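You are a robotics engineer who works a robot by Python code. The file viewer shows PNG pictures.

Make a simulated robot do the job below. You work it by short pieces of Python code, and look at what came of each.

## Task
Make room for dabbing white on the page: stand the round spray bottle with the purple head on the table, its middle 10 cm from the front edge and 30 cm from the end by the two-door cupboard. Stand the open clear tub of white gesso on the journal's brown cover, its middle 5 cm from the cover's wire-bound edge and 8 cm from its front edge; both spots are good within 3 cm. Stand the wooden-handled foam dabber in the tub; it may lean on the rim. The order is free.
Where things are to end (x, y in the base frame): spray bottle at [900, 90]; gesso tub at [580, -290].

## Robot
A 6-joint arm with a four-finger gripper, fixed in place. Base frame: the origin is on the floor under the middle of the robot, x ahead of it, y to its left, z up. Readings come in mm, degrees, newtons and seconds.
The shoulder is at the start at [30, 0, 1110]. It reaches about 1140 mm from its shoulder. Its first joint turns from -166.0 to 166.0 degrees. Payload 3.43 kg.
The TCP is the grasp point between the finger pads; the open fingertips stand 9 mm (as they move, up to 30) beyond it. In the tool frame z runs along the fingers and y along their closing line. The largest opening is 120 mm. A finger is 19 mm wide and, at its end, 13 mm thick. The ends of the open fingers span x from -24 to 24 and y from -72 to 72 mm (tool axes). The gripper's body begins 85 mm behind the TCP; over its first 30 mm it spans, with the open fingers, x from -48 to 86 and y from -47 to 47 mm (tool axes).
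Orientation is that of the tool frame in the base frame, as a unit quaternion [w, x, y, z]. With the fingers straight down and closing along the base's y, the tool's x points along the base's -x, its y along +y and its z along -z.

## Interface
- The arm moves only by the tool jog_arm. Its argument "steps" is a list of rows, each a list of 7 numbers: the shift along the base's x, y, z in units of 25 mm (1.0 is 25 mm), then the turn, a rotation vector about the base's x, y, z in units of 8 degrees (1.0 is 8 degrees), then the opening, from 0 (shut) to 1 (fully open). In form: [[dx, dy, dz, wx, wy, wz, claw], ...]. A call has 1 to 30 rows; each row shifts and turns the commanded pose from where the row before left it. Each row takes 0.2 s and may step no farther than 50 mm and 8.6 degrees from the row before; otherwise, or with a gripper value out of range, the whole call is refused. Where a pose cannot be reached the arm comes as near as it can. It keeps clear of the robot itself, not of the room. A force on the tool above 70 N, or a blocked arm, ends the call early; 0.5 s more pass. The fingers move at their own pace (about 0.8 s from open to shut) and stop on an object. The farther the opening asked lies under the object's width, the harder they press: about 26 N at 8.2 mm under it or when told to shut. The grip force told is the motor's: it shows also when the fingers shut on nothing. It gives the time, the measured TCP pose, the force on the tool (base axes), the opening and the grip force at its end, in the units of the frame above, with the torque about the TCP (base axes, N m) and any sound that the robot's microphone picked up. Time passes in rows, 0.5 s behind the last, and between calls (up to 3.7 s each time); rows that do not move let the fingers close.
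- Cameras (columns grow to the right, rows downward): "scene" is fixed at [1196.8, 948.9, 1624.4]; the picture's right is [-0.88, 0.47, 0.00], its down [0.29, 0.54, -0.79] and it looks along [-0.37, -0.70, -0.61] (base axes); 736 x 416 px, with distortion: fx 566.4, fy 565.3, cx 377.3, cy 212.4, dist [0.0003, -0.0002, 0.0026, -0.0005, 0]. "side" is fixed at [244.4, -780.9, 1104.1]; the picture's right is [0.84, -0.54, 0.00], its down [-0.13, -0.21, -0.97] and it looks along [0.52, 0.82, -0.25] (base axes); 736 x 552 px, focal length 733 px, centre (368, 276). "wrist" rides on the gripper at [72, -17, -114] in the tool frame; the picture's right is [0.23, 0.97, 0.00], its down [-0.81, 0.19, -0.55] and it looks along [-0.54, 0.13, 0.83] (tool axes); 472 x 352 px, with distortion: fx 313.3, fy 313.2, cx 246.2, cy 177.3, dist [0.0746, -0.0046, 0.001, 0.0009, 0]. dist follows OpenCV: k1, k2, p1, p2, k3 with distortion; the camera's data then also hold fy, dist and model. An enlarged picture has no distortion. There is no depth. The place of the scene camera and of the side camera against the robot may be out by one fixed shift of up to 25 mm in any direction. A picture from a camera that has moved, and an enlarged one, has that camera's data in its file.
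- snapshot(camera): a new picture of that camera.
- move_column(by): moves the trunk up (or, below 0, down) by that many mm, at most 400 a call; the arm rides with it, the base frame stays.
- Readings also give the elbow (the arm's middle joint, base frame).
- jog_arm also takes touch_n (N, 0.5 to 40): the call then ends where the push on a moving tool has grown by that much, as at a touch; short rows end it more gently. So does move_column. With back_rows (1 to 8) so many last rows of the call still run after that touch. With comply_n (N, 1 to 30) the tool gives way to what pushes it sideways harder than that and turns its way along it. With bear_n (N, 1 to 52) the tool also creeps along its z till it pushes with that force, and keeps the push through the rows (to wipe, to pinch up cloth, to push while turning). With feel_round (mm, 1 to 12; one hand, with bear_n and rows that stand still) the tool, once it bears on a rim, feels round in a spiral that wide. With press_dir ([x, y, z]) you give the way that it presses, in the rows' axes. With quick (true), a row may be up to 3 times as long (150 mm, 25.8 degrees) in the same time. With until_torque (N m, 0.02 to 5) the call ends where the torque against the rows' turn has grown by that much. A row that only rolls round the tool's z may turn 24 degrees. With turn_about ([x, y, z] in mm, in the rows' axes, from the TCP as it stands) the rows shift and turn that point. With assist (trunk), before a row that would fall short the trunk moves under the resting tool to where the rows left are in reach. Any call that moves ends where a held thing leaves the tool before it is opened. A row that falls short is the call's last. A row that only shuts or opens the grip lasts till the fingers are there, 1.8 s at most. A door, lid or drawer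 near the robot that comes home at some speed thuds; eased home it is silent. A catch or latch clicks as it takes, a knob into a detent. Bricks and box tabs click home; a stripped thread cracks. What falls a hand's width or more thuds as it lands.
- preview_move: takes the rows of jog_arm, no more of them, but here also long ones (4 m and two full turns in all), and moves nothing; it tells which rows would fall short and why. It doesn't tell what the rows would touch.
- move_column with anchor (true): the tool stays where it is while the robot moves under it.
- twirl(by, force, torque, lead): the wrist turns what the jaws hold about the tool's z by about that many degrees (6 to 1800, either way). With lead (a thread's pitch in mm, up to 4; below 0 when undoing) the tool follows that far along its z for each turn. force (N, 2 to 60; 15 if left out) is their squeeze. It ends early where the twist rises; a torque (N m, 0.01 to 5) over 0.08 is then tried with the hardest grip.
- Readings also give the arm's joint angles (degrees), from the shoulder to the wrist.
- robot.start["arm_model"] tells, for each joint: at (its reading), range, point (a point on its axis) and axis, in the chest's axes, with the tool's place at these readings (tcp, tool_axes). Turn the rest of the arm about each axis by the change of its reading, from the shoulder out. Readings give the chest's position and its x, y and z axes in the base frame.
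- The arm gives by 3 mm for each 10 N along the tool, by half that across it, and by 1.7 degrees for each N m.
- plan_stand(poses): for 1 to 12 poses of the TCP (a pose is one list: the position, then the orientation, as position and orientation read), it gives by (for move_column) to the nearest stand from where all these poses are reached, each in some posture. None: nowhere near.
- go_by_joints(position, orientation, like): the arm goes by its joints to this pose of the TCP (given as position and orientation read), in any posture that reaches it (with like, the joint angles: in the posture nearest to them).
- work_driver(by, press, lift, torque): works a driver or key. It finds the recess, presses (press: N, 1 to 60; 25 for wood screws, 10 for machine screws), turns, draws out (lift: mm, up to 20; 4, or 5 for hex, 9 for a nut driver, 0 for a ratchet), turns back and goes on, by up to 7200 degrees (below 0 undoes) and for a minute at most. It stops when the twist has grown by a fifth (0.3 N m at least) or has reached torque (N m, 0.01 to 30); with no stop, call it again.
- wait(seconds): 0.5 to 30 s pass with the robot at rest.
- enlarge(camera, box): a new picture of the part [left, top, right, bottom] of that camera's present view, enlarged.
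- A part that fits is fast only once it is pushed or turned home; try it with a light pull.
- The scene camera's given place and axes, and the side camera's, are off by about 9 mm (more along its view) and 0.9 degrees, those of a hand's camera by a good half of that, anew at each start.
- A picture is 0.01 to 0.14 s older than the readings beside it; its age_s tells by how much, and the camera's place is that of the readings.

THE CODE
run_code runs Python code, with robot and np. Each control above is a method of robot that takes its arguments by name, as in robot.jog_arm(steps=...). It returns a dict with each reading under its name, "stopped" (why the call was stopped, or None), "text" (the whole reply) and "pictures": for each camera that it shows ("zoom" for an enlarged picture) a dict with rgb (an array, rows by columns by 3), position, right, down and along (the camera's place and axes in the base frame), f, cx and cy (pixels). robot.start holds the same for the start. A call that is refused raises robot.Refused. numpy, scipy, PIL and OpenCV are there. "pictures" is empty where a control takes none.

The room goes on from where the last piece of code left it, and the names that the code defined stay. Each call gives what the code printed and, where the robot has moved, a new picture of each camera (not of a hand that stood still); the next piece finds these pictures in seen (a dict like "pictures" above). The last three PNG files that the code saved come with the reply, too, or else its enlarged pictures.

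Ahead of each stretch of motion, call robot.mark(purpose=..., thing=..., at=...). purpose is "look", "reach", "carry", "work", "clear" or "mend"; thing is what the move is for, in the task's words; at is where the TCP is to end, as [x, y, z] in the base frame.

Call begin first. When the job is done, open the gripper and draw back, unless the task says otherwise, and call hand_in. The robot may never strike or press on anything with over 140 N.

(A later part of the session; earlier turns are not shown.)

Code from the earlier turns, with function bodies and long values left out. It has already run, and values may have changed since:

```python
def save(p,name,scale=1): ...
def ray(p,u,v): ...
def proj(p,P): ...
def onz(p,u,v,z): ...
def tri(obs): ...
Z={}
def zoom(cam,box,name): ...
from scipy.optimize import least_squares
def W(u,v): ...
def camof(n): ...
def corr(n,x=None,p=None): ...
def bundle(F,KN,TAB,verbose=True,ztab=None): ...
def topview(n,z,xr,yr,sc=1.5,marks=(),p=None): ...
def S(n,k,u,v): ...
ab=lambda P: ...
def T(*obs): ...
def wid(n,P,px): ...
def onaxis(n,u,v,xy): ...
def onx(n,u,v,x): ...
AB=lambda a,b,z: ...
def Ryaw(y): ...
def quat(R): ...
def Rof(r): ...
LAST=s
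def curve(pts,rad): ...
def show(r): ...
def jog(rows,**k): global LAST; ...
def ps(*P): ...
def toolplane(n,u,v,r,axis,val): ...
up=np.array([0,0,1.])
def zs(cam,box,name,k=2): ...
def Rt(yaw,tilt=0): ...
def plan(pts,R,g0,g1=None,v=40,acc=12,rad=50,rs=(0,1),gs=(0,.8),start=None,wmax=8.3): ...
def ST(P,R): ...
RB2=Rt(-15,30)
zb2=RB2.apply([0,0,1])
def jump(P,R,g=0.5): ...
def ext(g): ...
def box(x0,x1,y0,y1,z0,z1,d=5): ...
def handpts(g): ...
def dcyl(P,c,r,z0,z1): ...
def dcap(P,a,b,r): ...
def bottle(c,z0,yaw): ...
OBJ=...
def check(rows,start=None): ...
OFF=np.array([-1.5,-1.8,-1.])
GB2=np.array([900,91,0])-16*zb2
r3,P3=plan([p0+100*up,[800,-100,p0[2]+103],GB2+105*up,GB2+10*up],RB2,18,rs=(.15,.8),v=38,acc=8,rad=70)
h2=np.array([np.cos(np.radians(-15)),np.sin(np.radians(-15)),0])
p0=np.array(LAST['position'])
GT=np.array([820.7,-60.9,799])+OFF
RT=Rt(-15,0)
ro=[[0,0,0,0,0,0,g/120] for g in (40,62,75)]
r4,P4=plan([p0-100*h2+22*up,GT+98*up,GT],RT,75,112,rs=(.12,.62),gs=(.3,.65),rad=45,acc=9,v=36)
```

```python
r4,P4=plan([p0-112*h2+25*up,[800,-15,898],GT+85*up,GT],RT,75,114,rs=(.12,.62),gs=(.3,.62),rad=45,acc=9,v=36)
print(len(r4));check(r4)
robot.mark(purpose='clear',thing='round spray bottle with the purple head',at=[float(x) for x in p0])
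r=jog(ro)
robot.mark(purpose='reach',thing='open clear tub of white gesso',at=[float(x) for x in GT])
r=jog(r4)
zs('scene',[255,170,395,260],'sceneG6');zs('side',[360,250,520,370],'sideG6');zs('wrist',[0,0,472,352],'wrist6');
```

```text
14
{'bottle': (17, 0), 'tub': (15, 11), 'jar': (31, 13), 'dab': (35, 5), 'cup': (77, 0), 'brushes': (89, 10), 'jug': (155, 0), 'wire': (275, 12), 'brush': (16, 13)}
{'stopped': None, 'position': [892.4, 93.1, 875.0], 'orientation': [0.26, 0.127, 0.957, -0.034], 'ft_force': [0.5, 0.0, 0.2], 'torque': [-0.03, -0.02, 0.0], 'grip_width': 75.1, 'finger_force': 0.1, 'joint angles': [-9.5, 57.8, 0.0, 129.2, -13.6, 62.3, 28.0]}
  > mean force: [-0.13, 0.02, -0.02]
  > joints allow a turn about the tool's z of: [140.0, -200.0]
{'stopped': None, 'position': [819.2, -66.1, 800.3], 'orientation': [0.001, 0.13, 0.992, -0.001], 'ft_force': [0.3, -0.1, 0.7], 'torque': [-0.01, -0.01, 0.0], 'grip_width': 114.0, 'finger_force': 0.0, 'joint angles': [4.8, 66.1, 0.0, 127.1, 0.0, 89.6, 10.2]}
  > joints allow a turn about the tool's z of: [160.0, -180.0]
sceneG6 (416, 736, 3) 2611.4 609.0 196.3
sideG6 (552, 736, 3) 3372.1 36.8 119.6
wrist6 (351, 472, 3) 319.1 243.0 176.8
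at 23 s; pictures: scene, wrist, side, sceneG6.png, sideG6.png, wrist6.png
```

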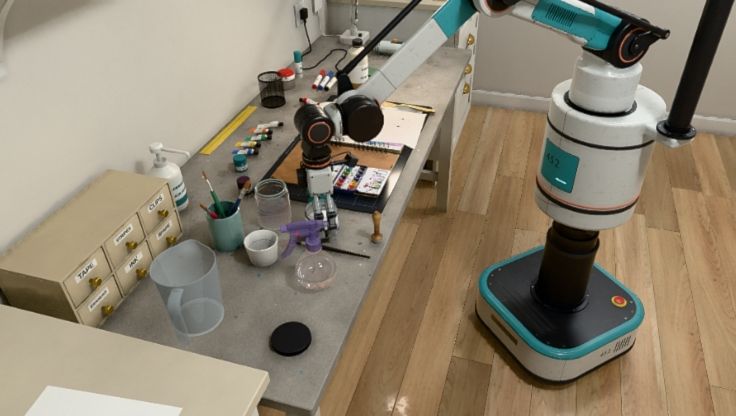

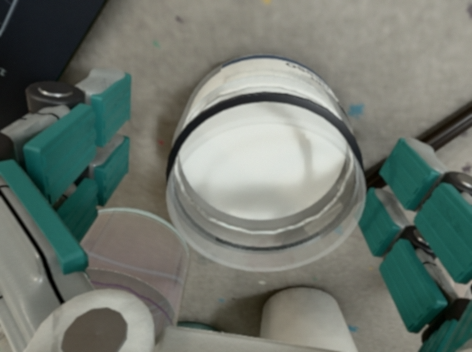

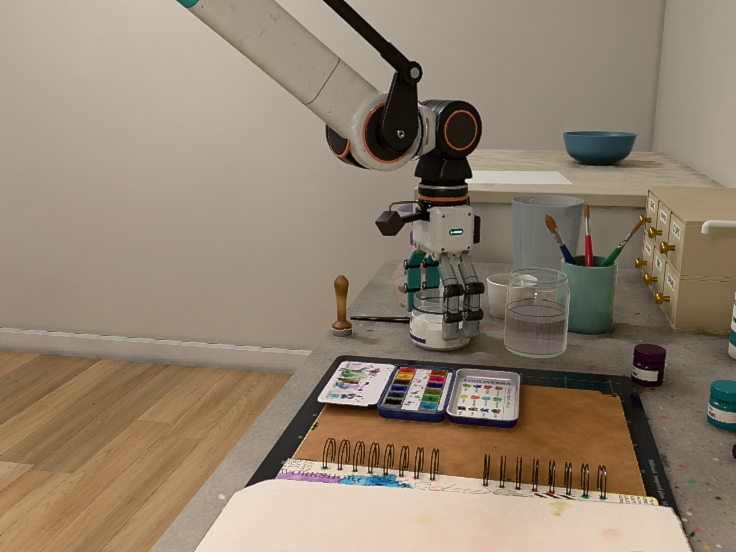

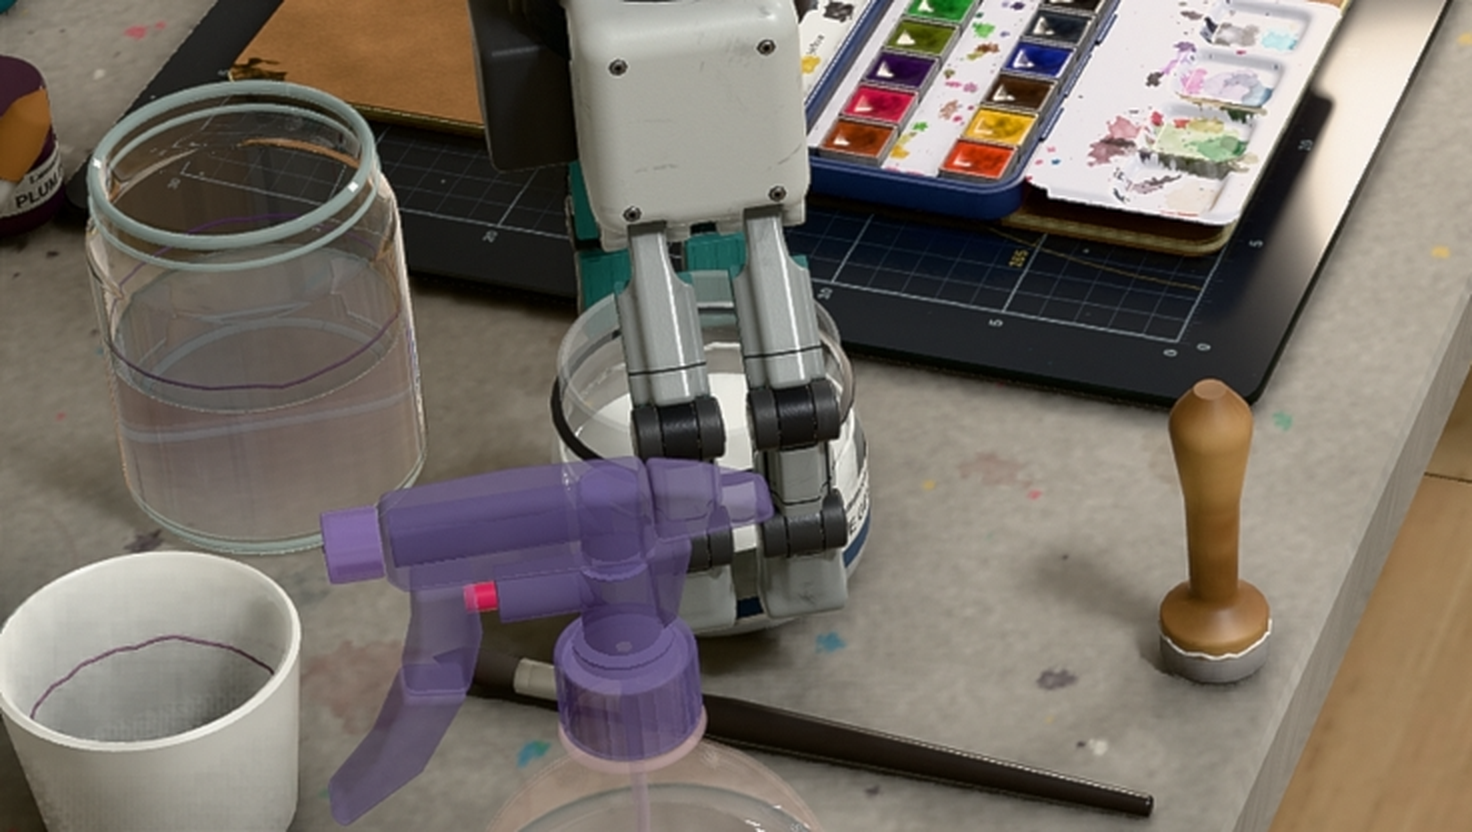

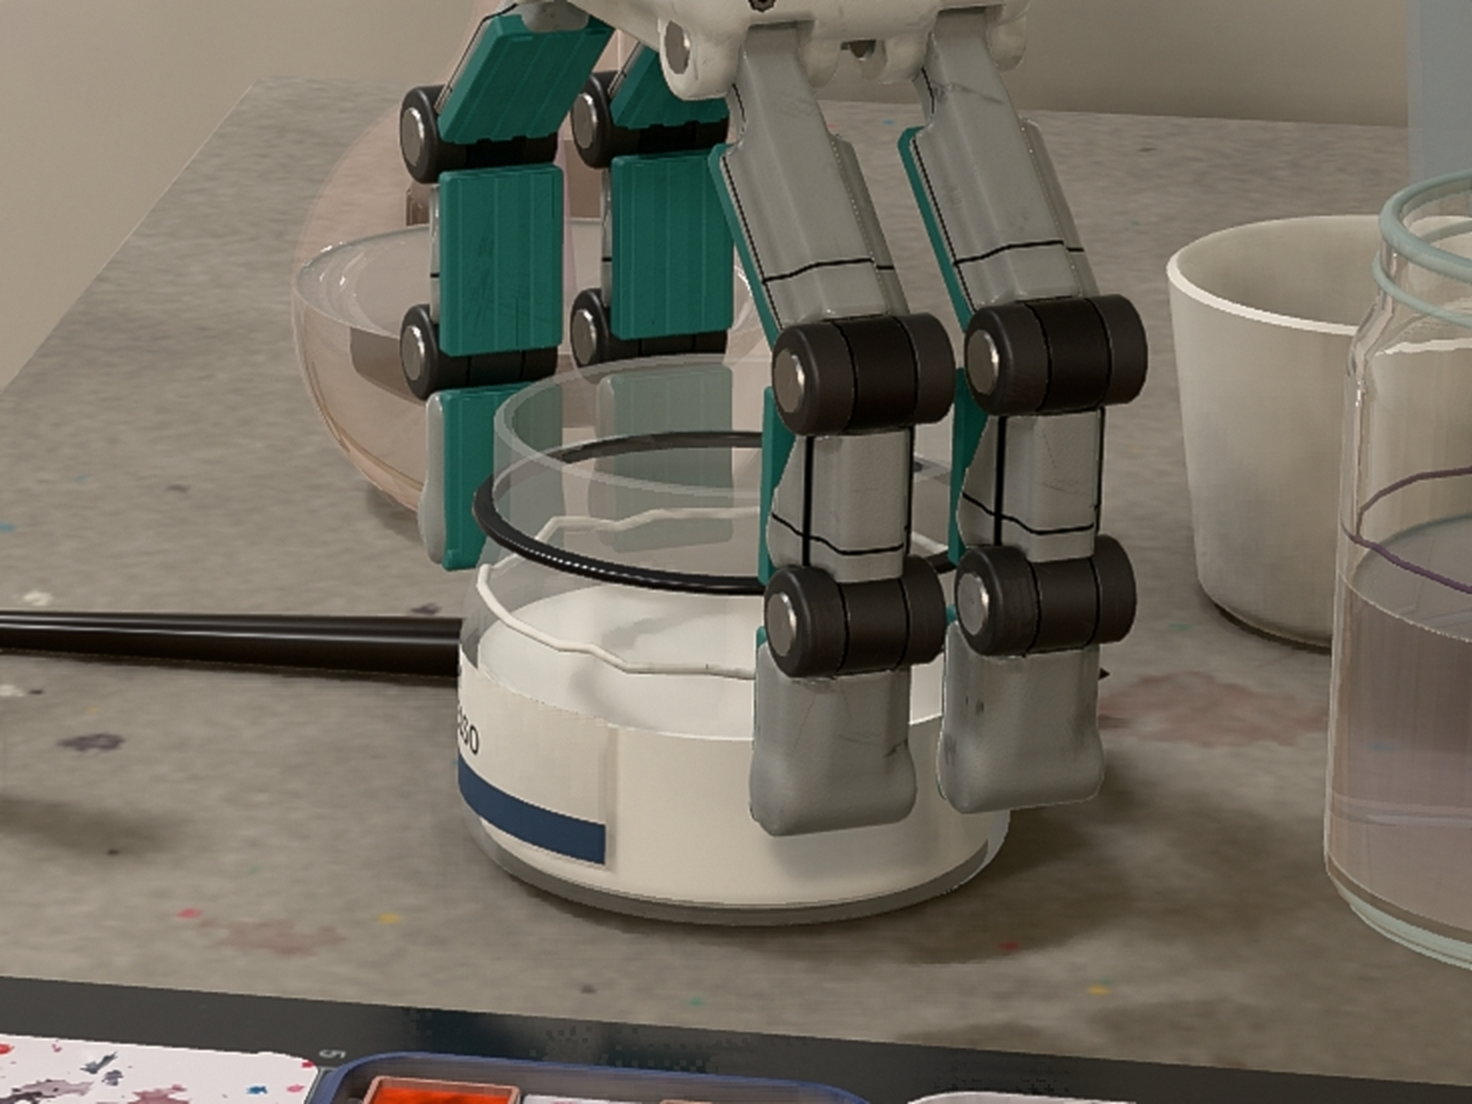

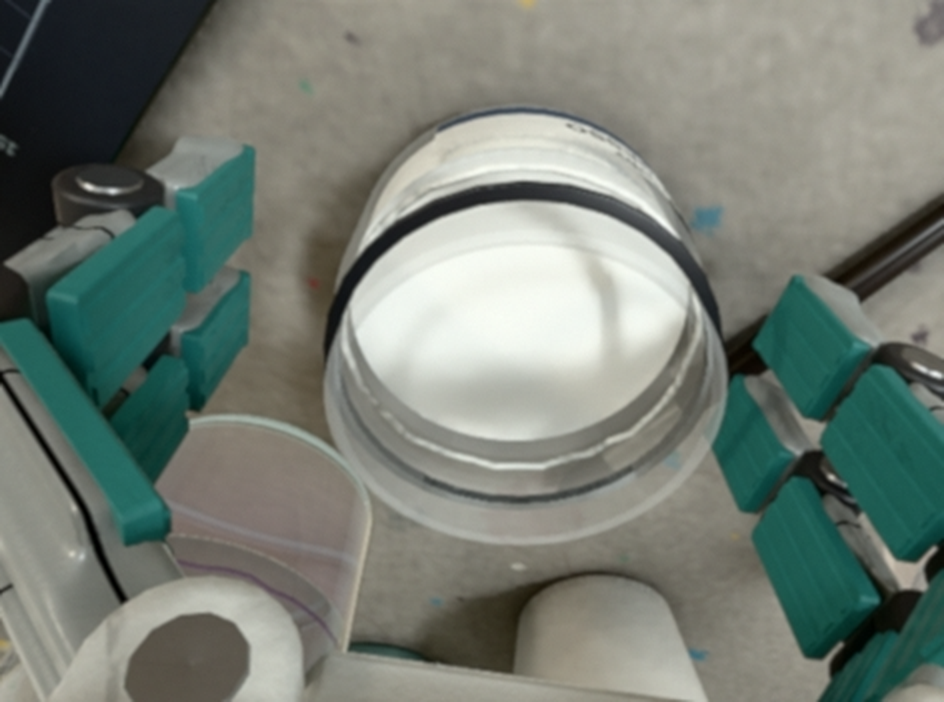

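```python
def handfit(r,obs):
    R=Rof(r);p=np.array(r['position'])
    def res(d): return np.concatenate([(proj(corr(n),p+d+R.apply(q))[0]-[u,v])*np.linalg.norm(p-Z[n]['position'])/Z[n]['f'] for (n,u,v),q in obs])
    o=least_squares(res,np.zeros(3));print('hand offset',o.x,'res',o.fun);return p+o.x
e=ext(114)+2.5;print(e)
ky=57+11.8
hp=handfit(r,[(S('sideG6',2,789,376),(26,-ky,e-64.5)),(S('sideG6',2,781,622),(26,-ky,e-31.5)),(S('sideG6',2,410,132),(26,ky,e-64.5)),(S('sideG6',2,409,350),(26,ky,e-31.5)),
(S('sceneG6',2,678,428),(-14,ky,e-64.5)),(S('sceneG6',2,793,414),(14,ky,e-64.5)),(S('sceneG6',2,802,524),(14,ky,e-31.5))])
print(hp,'tub in tool',Rof(r).inv().apply(np.array([820.7,-60.9,760])-hp))
print('pads wrist',[toolplane(*S('wrist6',2,u,v),r,2,e) for u,v in [(254,145),(797,276),(249,342),(712,447)]])
pts=np.array([toolplane(*S('wrist6',2,u,v),r,2,hp[2]-810) for u,v in [(331,330),(352,275),(420,216),(520,191),(620,212),(685,265),(714,325),(540,500),(430,478),(640,455)]])
def circ(pts):
    o=least_squares(lambda c:np.hypot(pts[:,0]-c[0],pts[:,1]-c[1])-c[2],[*pts[:,:2].mean(0),35]);return o.x,o.fun
print(circ(pts))
```

```text
12.437268517762476
hand offset [ 0.9  3.  -0.5] res [-1.6  0.1 -0.9 -1.   0.1  1.4  0.2  0.3 -0.7  0.6 -0.6 -0.2 -0.9 -1.1]
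[820.1 -63.1 799.8] tub in tool [ 0.1  2.3 39.8]
pads wrist [array([ 21.3, -54.7,  12.4]), array([20.4, 61.2, 12.4]), array([-25.4, -54.2,  12.4]), array([-30.1,  64.6,  12.4])]
(array([-2.4,  4. , 36.3]), array([ 0.5,  0.3, -0.2, -0.5, -0.4, -0. ,  1.2,  1. , -0.8, -1.1]))
at 23 s; pictures: none, as the robot has not moved
```

```python
d=Rof(r).apply([0,1.6,1.0])
r=jog([list(d/25)+[0,0,0,96/120],[0,0,0,0,0,0,85/120],[0,0,0,0,0,0,71/120]])
zs('side',[360,250,520,370],'sideG7');zs('wrist',[0,0,472,352],'wrist7');
TT=AB(52,81,0);print(TT)
p0=np.array(LAST['position'])
RT2=Rt(45,0)
E=TT+OFF;E[2]=p0[2]+10.3
r5,P5=plan([p0+75*up,E+70*up,E+30*up],RT2,71,rs=(.12,.8),v=30,acc=6,rad=50)
print(len(r5),P5);check(r5)
print(robot.preview_move(steps=r5)['text'])
```

```text
{'stopped': None, 'position': [819.4, -64.4, 797.8], 'orientation': [0.002, 0.129, 0.992, 0.004], 'ft_force': [-1.0, -0.6, 0.3], 'torque': [0.02, -0.01, 0.0], 'grip_width': 76.9, 'finger_force': 15.2, 'joint angles': [4.7, 66.2, 0.0, 127.2, 0.4, 89.5, 10.2]}
  > mean force: [0.09, 0.1, 0.38]
  > joints allow a turn about the tool's z of: [160.0, -180.0]
sideG7 (552, 736, 3) 3372.1 36.8 119.6
wrist7 (351, 472, 3) 319.1 243.0 176.8
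[ 592.2 -273.1    0. ]
18 [[ 819.4  -64.4  797.8]
 [ 819.4  -64.4  801.4]
 [ 819.4  -64.4  810.9]
 [ 819.3  -64.5  826.4]
 [ 816.4  -67.2  847.4]
 [ 803.3  -79.2  867.4]
 [ 782.   -98.8  873.7]
 [ 760.1 -119.   874.2]
 [ 738.2 -139.1  874.7]
 [ 716.2 -159.3  875.2]
 [ 694.3 -179.5  875.7]
 [ 672.4 -199.7  876.2]
 [ 650.5 -219.9  876.7]
 [ 628.5 -240.   877.2]
 [ 608.5 -258.5  875.1]
 [ 594.7 -271.2  865.4]
 [ 590.7 -274.9  851.2]
 [ 590.7 -274.9  841.7]
 [ 590.7 -274.9  838.1]]
{'bottle': (75, 0), 'tub': (-9, 3), 'jar': (31, 0), 'dab': (73, 0), 'cup': (84, 0), 'brushes': (88, 0), 'jug': (223, 0), 'wire': (31, 17), 'brush': (13, 0)}
every row is in reach
at 25 s; pictures: scene, wrist, side, sideG7.png, wrist7.png
```

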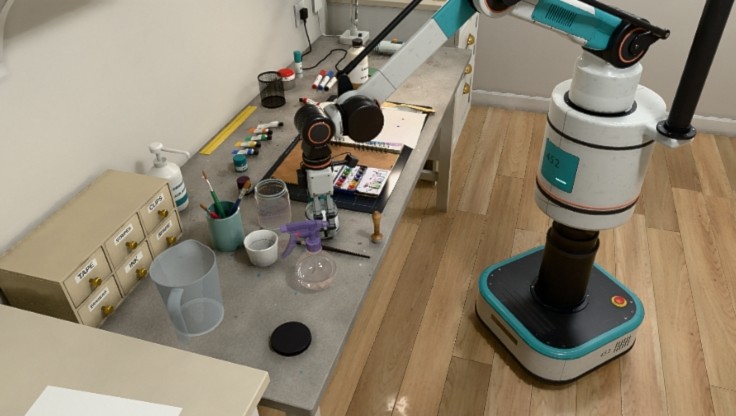

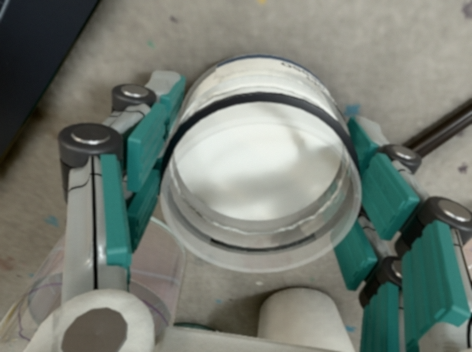

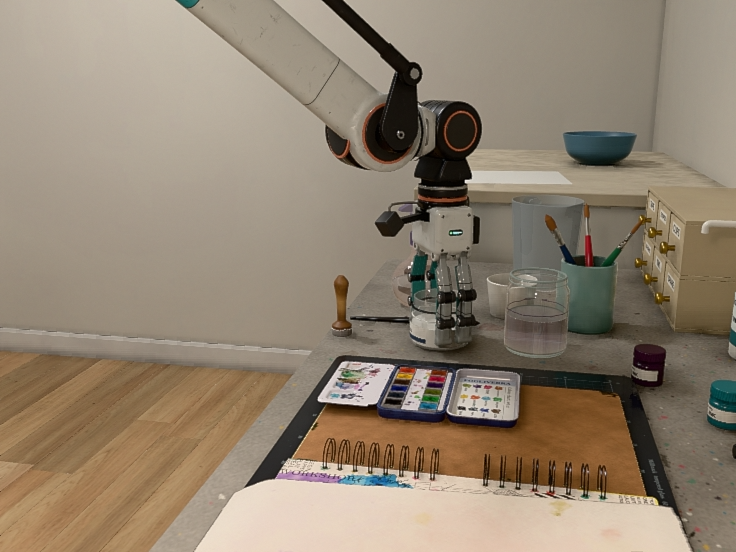

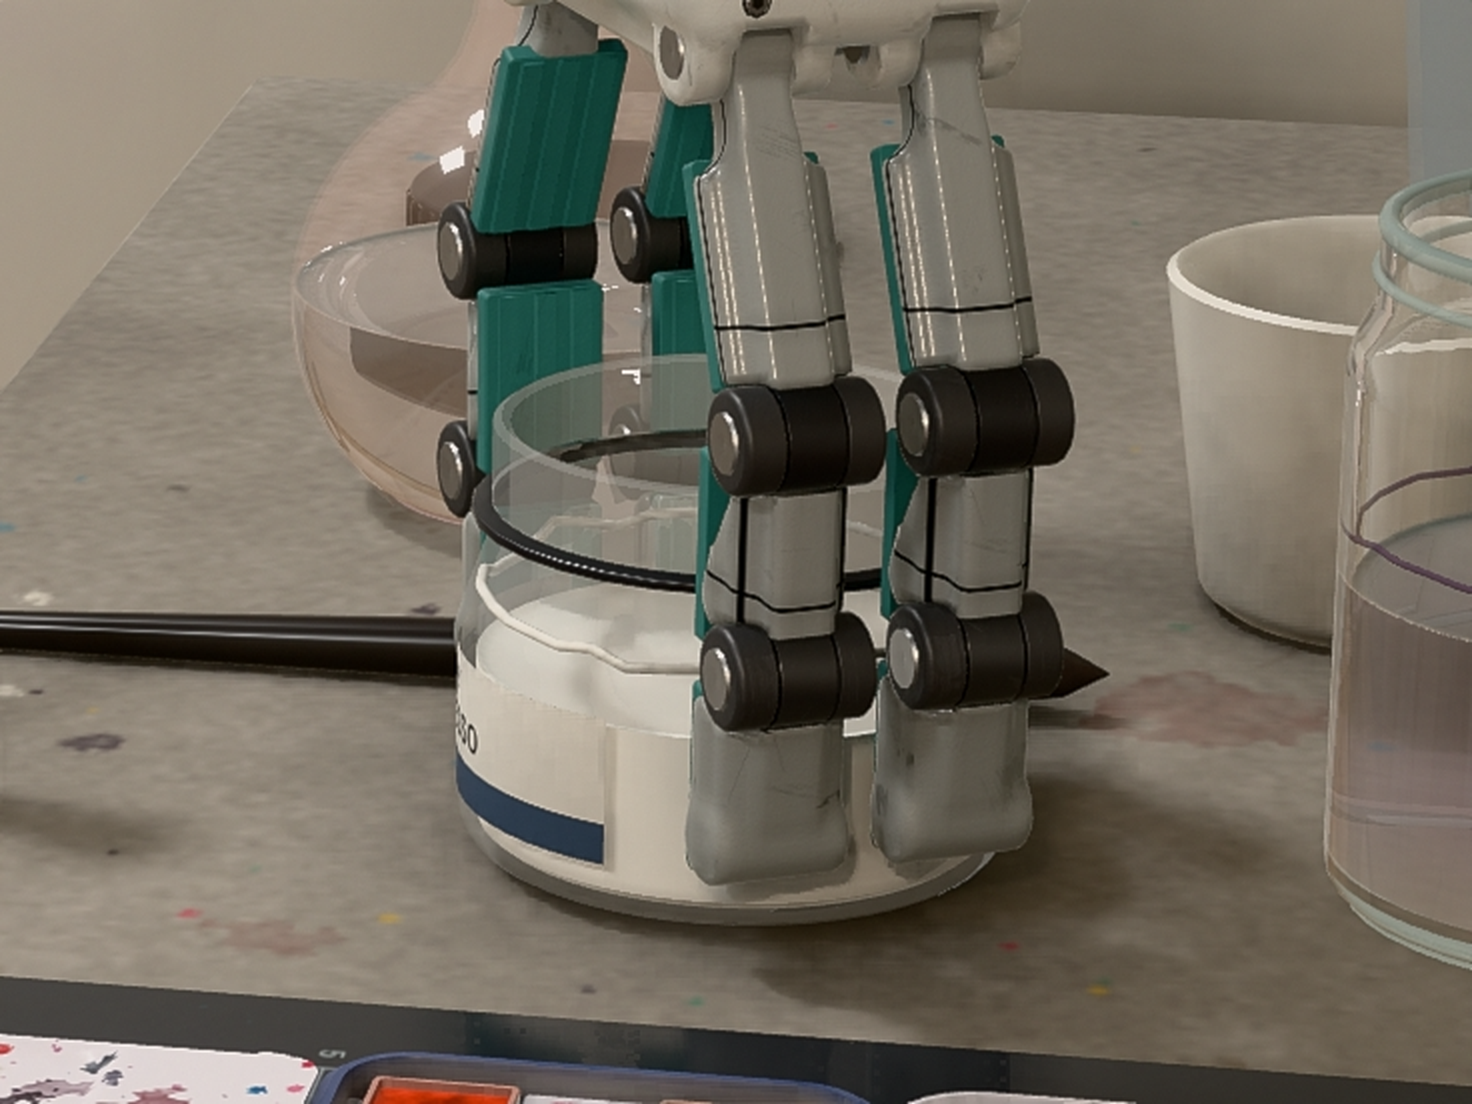

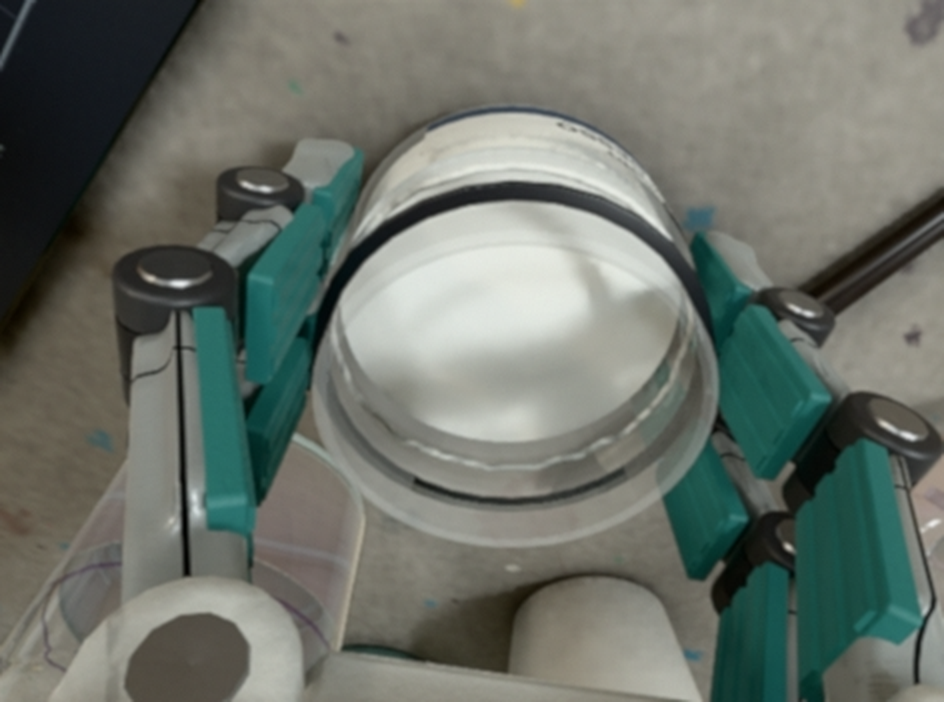

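```python
E=TT+np.array([-1.5,-2.5,0]);E[2]=p0[2]+10.3
r5,P5=plan([p0+72*up,E+66*up,E+28*up],RT2,68,rs=(.12,.8),v=30,acc=6,rad=50,start=ST(p0,Rt(-15)))
robot.mark(purpose='carry',thing='open clear tub of white gesso',at=[float(x) for x in E])
r=jog(r5)
zs('scene',[305,105,435,185],'sceneG8');zs('side',[290,320,500,490],'sideG8');zs('wrist',[0,0,472,352],'wrist8');
```

```text
{'stopped': None, 'position': [590.8, -274.2, 836.1], 'orientation': [0.002, -0.383, 0.924, 0.005], 'ft_force': [-0.1, 0.3, -1.1], 'torque': [0.0, -0.01, -0.02], 'grip_width': 76.9, 'finger_force': 25.7, 'joint angles': [26.3, 46.4, 0.0, 145.0, 0.4, 90.1, -71.4]}
  > joints allow a turn about the tool's z of: [240.0, -100.0]
sceneG8 (416, 736, 3) 2933.4 405.5 558.3
sideG8 (552, 736, 3) 2380.3 280.3 -142.9
wrist8 (351, 472, 3) 319.1 243.0 176.8
at 30 s; pictures: scene, wrist, side, sceneG8.png, sideG8.png, wrist8.png
```

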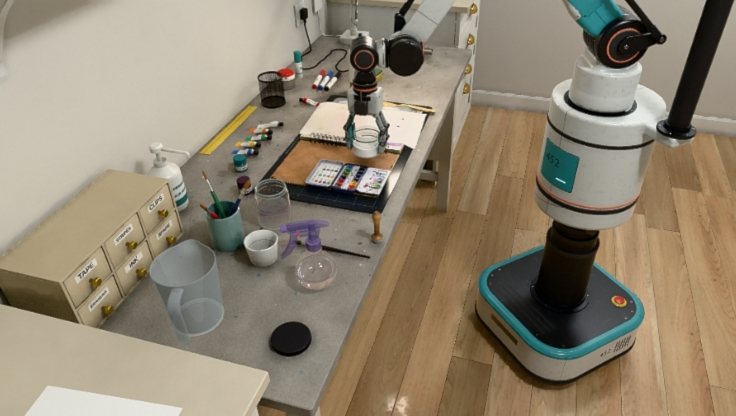

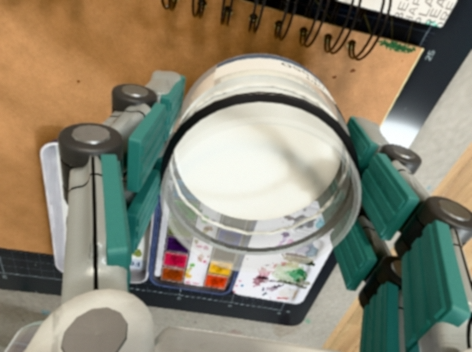

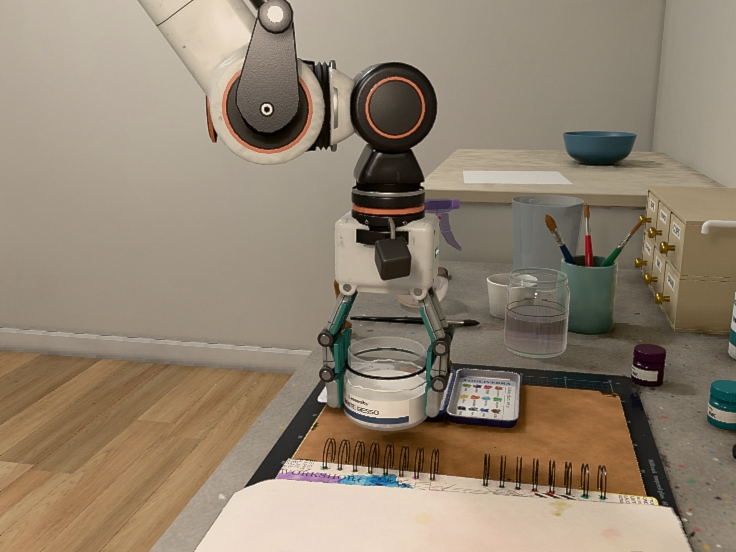

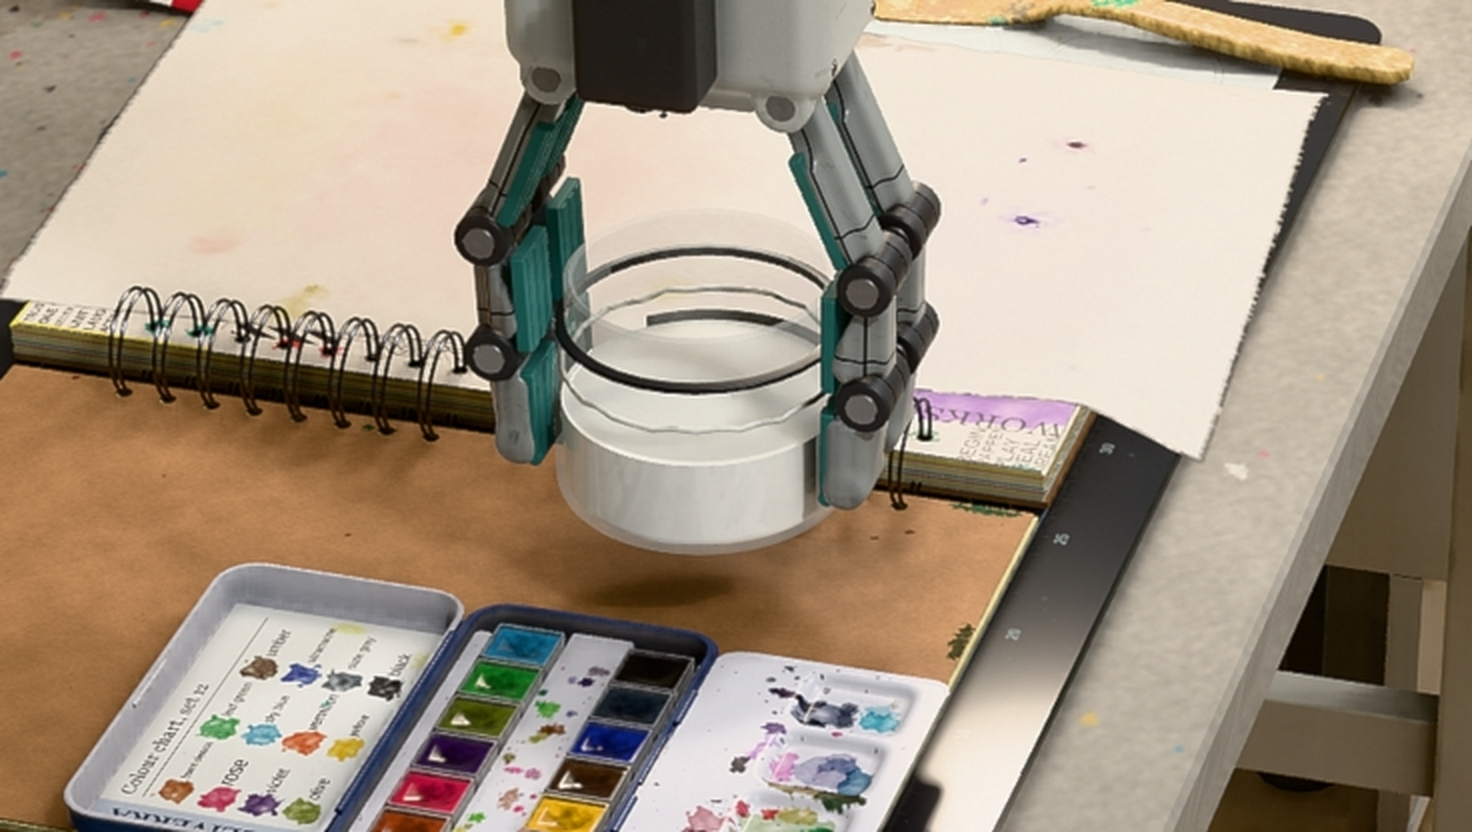

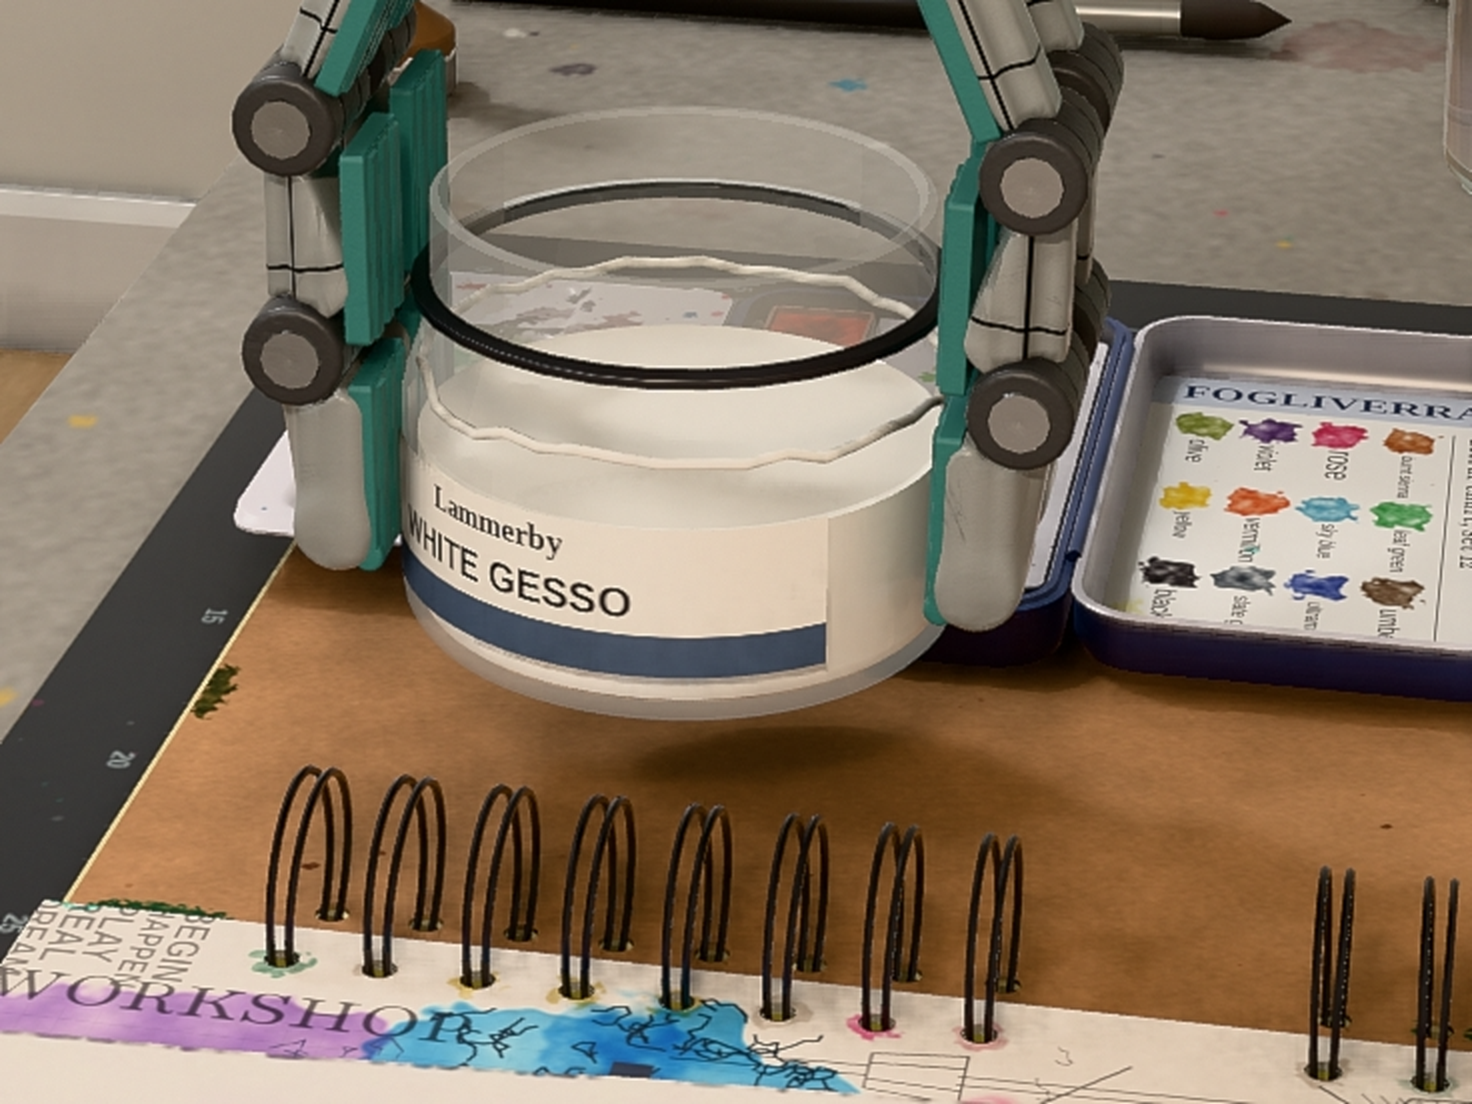

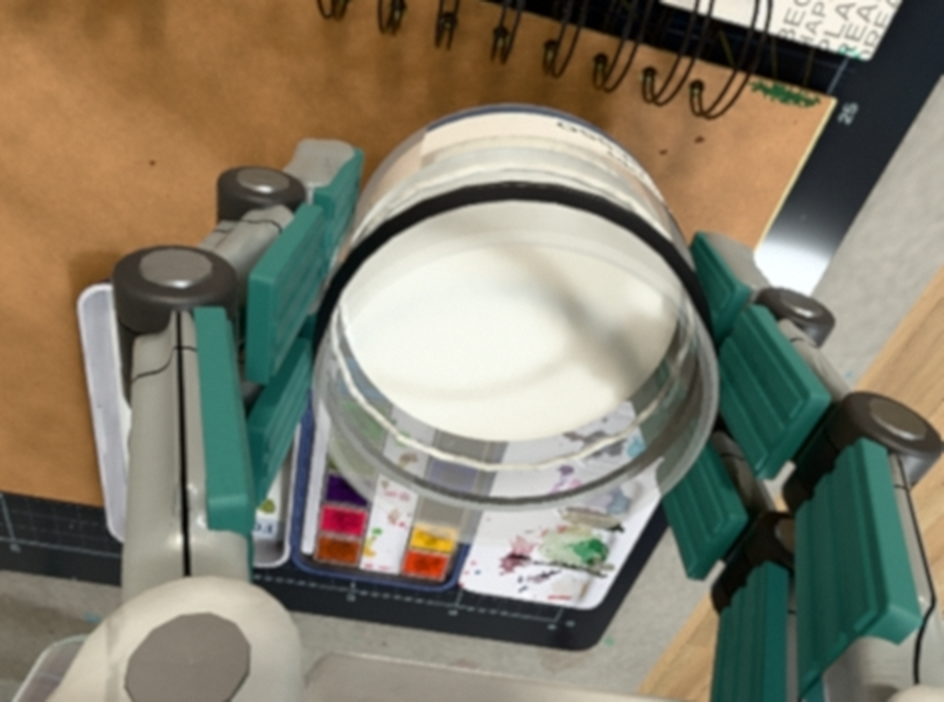

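```python
X,e=T(S('sideG8',2,683,196),S('sceneG8',2,702,274));print('rim',ab(X),e)
X,e=T(S('sideG8',2,680,285),S('sceneG8',2,701,319));print('ring',ab(X),e)
print('reading',ab(np.array(r['position'])))
X,e=T(S('sideG8',2,332,914),S('sceneG8',2,899,504));print('h1',ab(X),e)
```

```text
rim [ 51.6  79.2 861.4] [0.2, 0.2]
ring [ 51.8  79.2 848. ] [0.3, 0.3]
reading [ 50.3  80.8 836.1]
h1 [  5.1  38.9 770.5] [0.1, 0.1]
at 30 s; pictures: none, as the robot has not moved
```

```python
r=jog([[0,0,-d/25,0,0,0,68/120] for d in (4,5,5,5,4,2.5,1.5,1.5,1.5,1.5,1)],touch_n=2.5)
zs('side',[290,340,500,500],'sideG9');zs('wrist',[0,0,472,352],'wrist9');
```

```text
{'stopped': "stopped in row 10: the force on the tool changed by as much as was asked; the commanded pose now lies on the row's line, as far along as the tool got", 'position': [590.6, -275.9, 808.8], 'orientation': [0.002, -0.384, 0.924, 0.003], 'ft_force': [0.4, 0.3, -1.1], 'torque': [0.01, -0.02, 0.0], 'grip_width': 76.9, 'finger_force': 25.5, 'joint angles': [26.3, 49.6, 0.0, 147.8, 0.4, 90.0, -71.4]}
  > joints allow a turn about the tool's z of: [240.0, -100.0]
  > stopped in row 10: the force on the tool changed by as much as was asked; the commanded pose now lies on the row's line, as far along as the tool got
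sideG9 (552, 736, 3) 2529.1 274.9 -220.8
wrist9 (351, 472, 3) 319.1 243.0 176.8
at 32 s; pictures: scene, wrist, side, sideG9.png, wrist9.png
```

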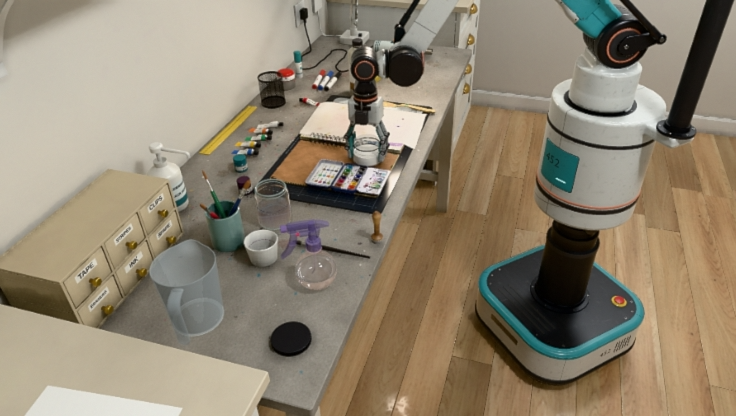

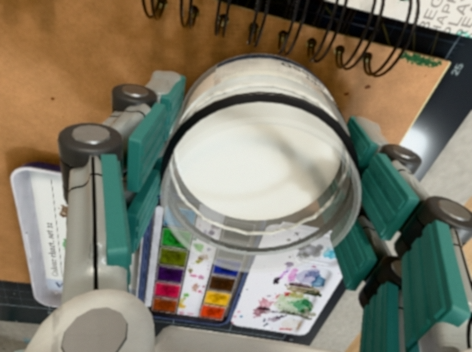

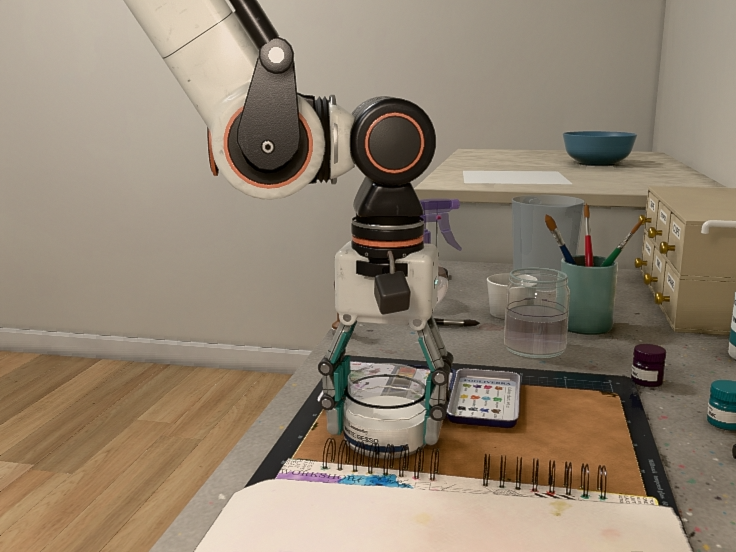

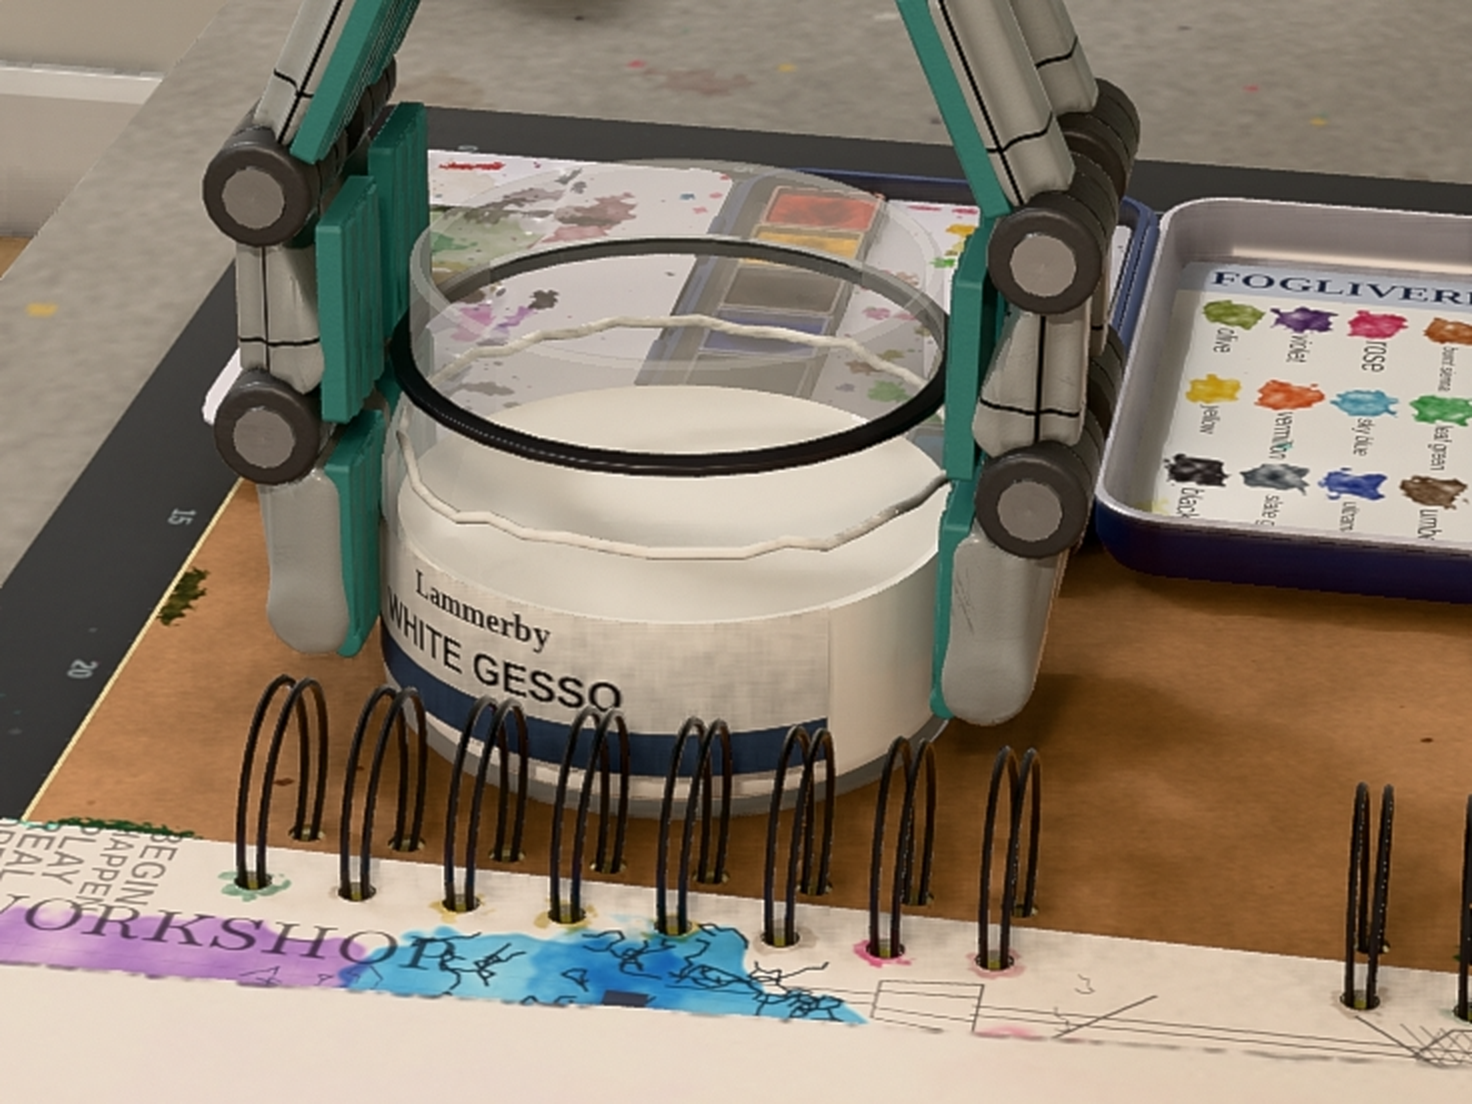

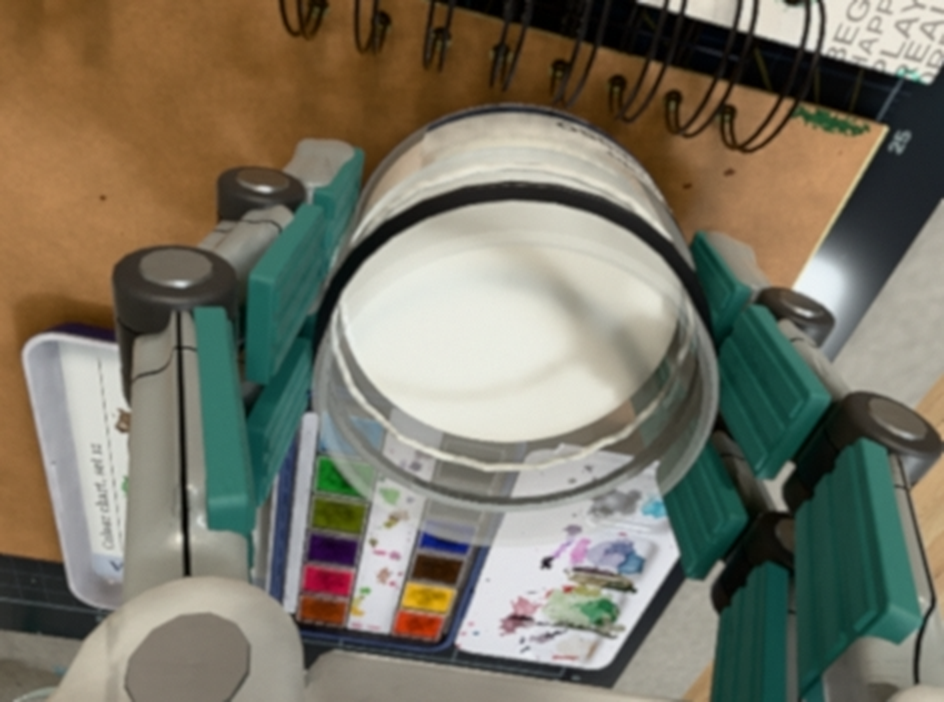

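```python
p0=np.array(LAST['position'])
TUB=AB(51.2,79.8,0)
OBJ['tub']=lambda P:dcyl(P,TUB,40,770,833)
robot.mark(purpose='clear',thing='open clear tub of white gesso',at=[float(x) for x in p0])
r=jog([[0,0,-.5/25,0,0,0,80/120],[0,0,0,0,0,0,94/120],[0,0,0,0,0,0,104/120]])
p0=np.array(LAST['position'])
GD=np.array([726.7,38.5,852.5])+np.array([-1.2,-2.2,0])
r6,P6=plan([p0+92*up,GD+48*up,GD],RT2,104,52,gs=(.3,.7),rad=38,acc=9,v=42)
print(len(r6));check(r6)
robot.mark(purpose='reach',thing='wooden-handled foam dabber',at=[float(x) for x in GD])
r=jog(r6)
zs('scene',[320,175,440,250],'sceneG10');zs('side',[280,235,410,345],'sideG10');zs('wrist',[0,0,472,352],'wrist10');
```

```text
{'stopped': None, 'position': [591.0, -275.4, 808.6], 'orientation': [0.001, -0.383, 0.924, 0.005], 'ft_force': [-0.7, 0.8, 0.1], 'torque': [0.02, -0.01, -0.01], 'grip_width': 104.1, 'finger_force': 0.0, 'joint angles': [26.3, 49.7, 0.0, 147.8, 0.4, 90.2, -71.4]}
  > mean force: [0.0, 0.0, 0.17]
  > joints allow a turn about the tool's z of: [240.0, -100.0]
16
{'bottle': (94, 15), 'tub': (10, 0), 'jar': (150, 9), 'dab': (14, 13), 'cup': (174, 15), 'brushes': (207, 14), 'jug': (292, 15), 'wire': (21, 0), 'brush': (67, 15)}
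{'stopped': None, 'position': [723.6, 36.1, 852.4], 'orientation': [-0.001, -0.381, 0.924, -0.002], 'ft_force': [-0.9, 0.4, -0.3], 'torque': [0.01, 0.0, 0.02], 'grip_width': 51.6, 'finger_force': 0.0, 'joint angles': [-3.1, 50.8, 0.0, 135.7, -0.2, 89.7, -41.8]}
  > joints allow a turn about the tool's z of: [210.0, -130.0]
sceneG10 (416, 736, 3) 3136.6 352.8 207.4
sideG10 (552, 736, 3) 3678.7 483.4 205.7
wrist10 (351, 472, 3) 319.1 243.0 176.8
at 37 s; pictures: scene, wrist, side, sceneG10.png, sideG10.png, wrist10.png
```

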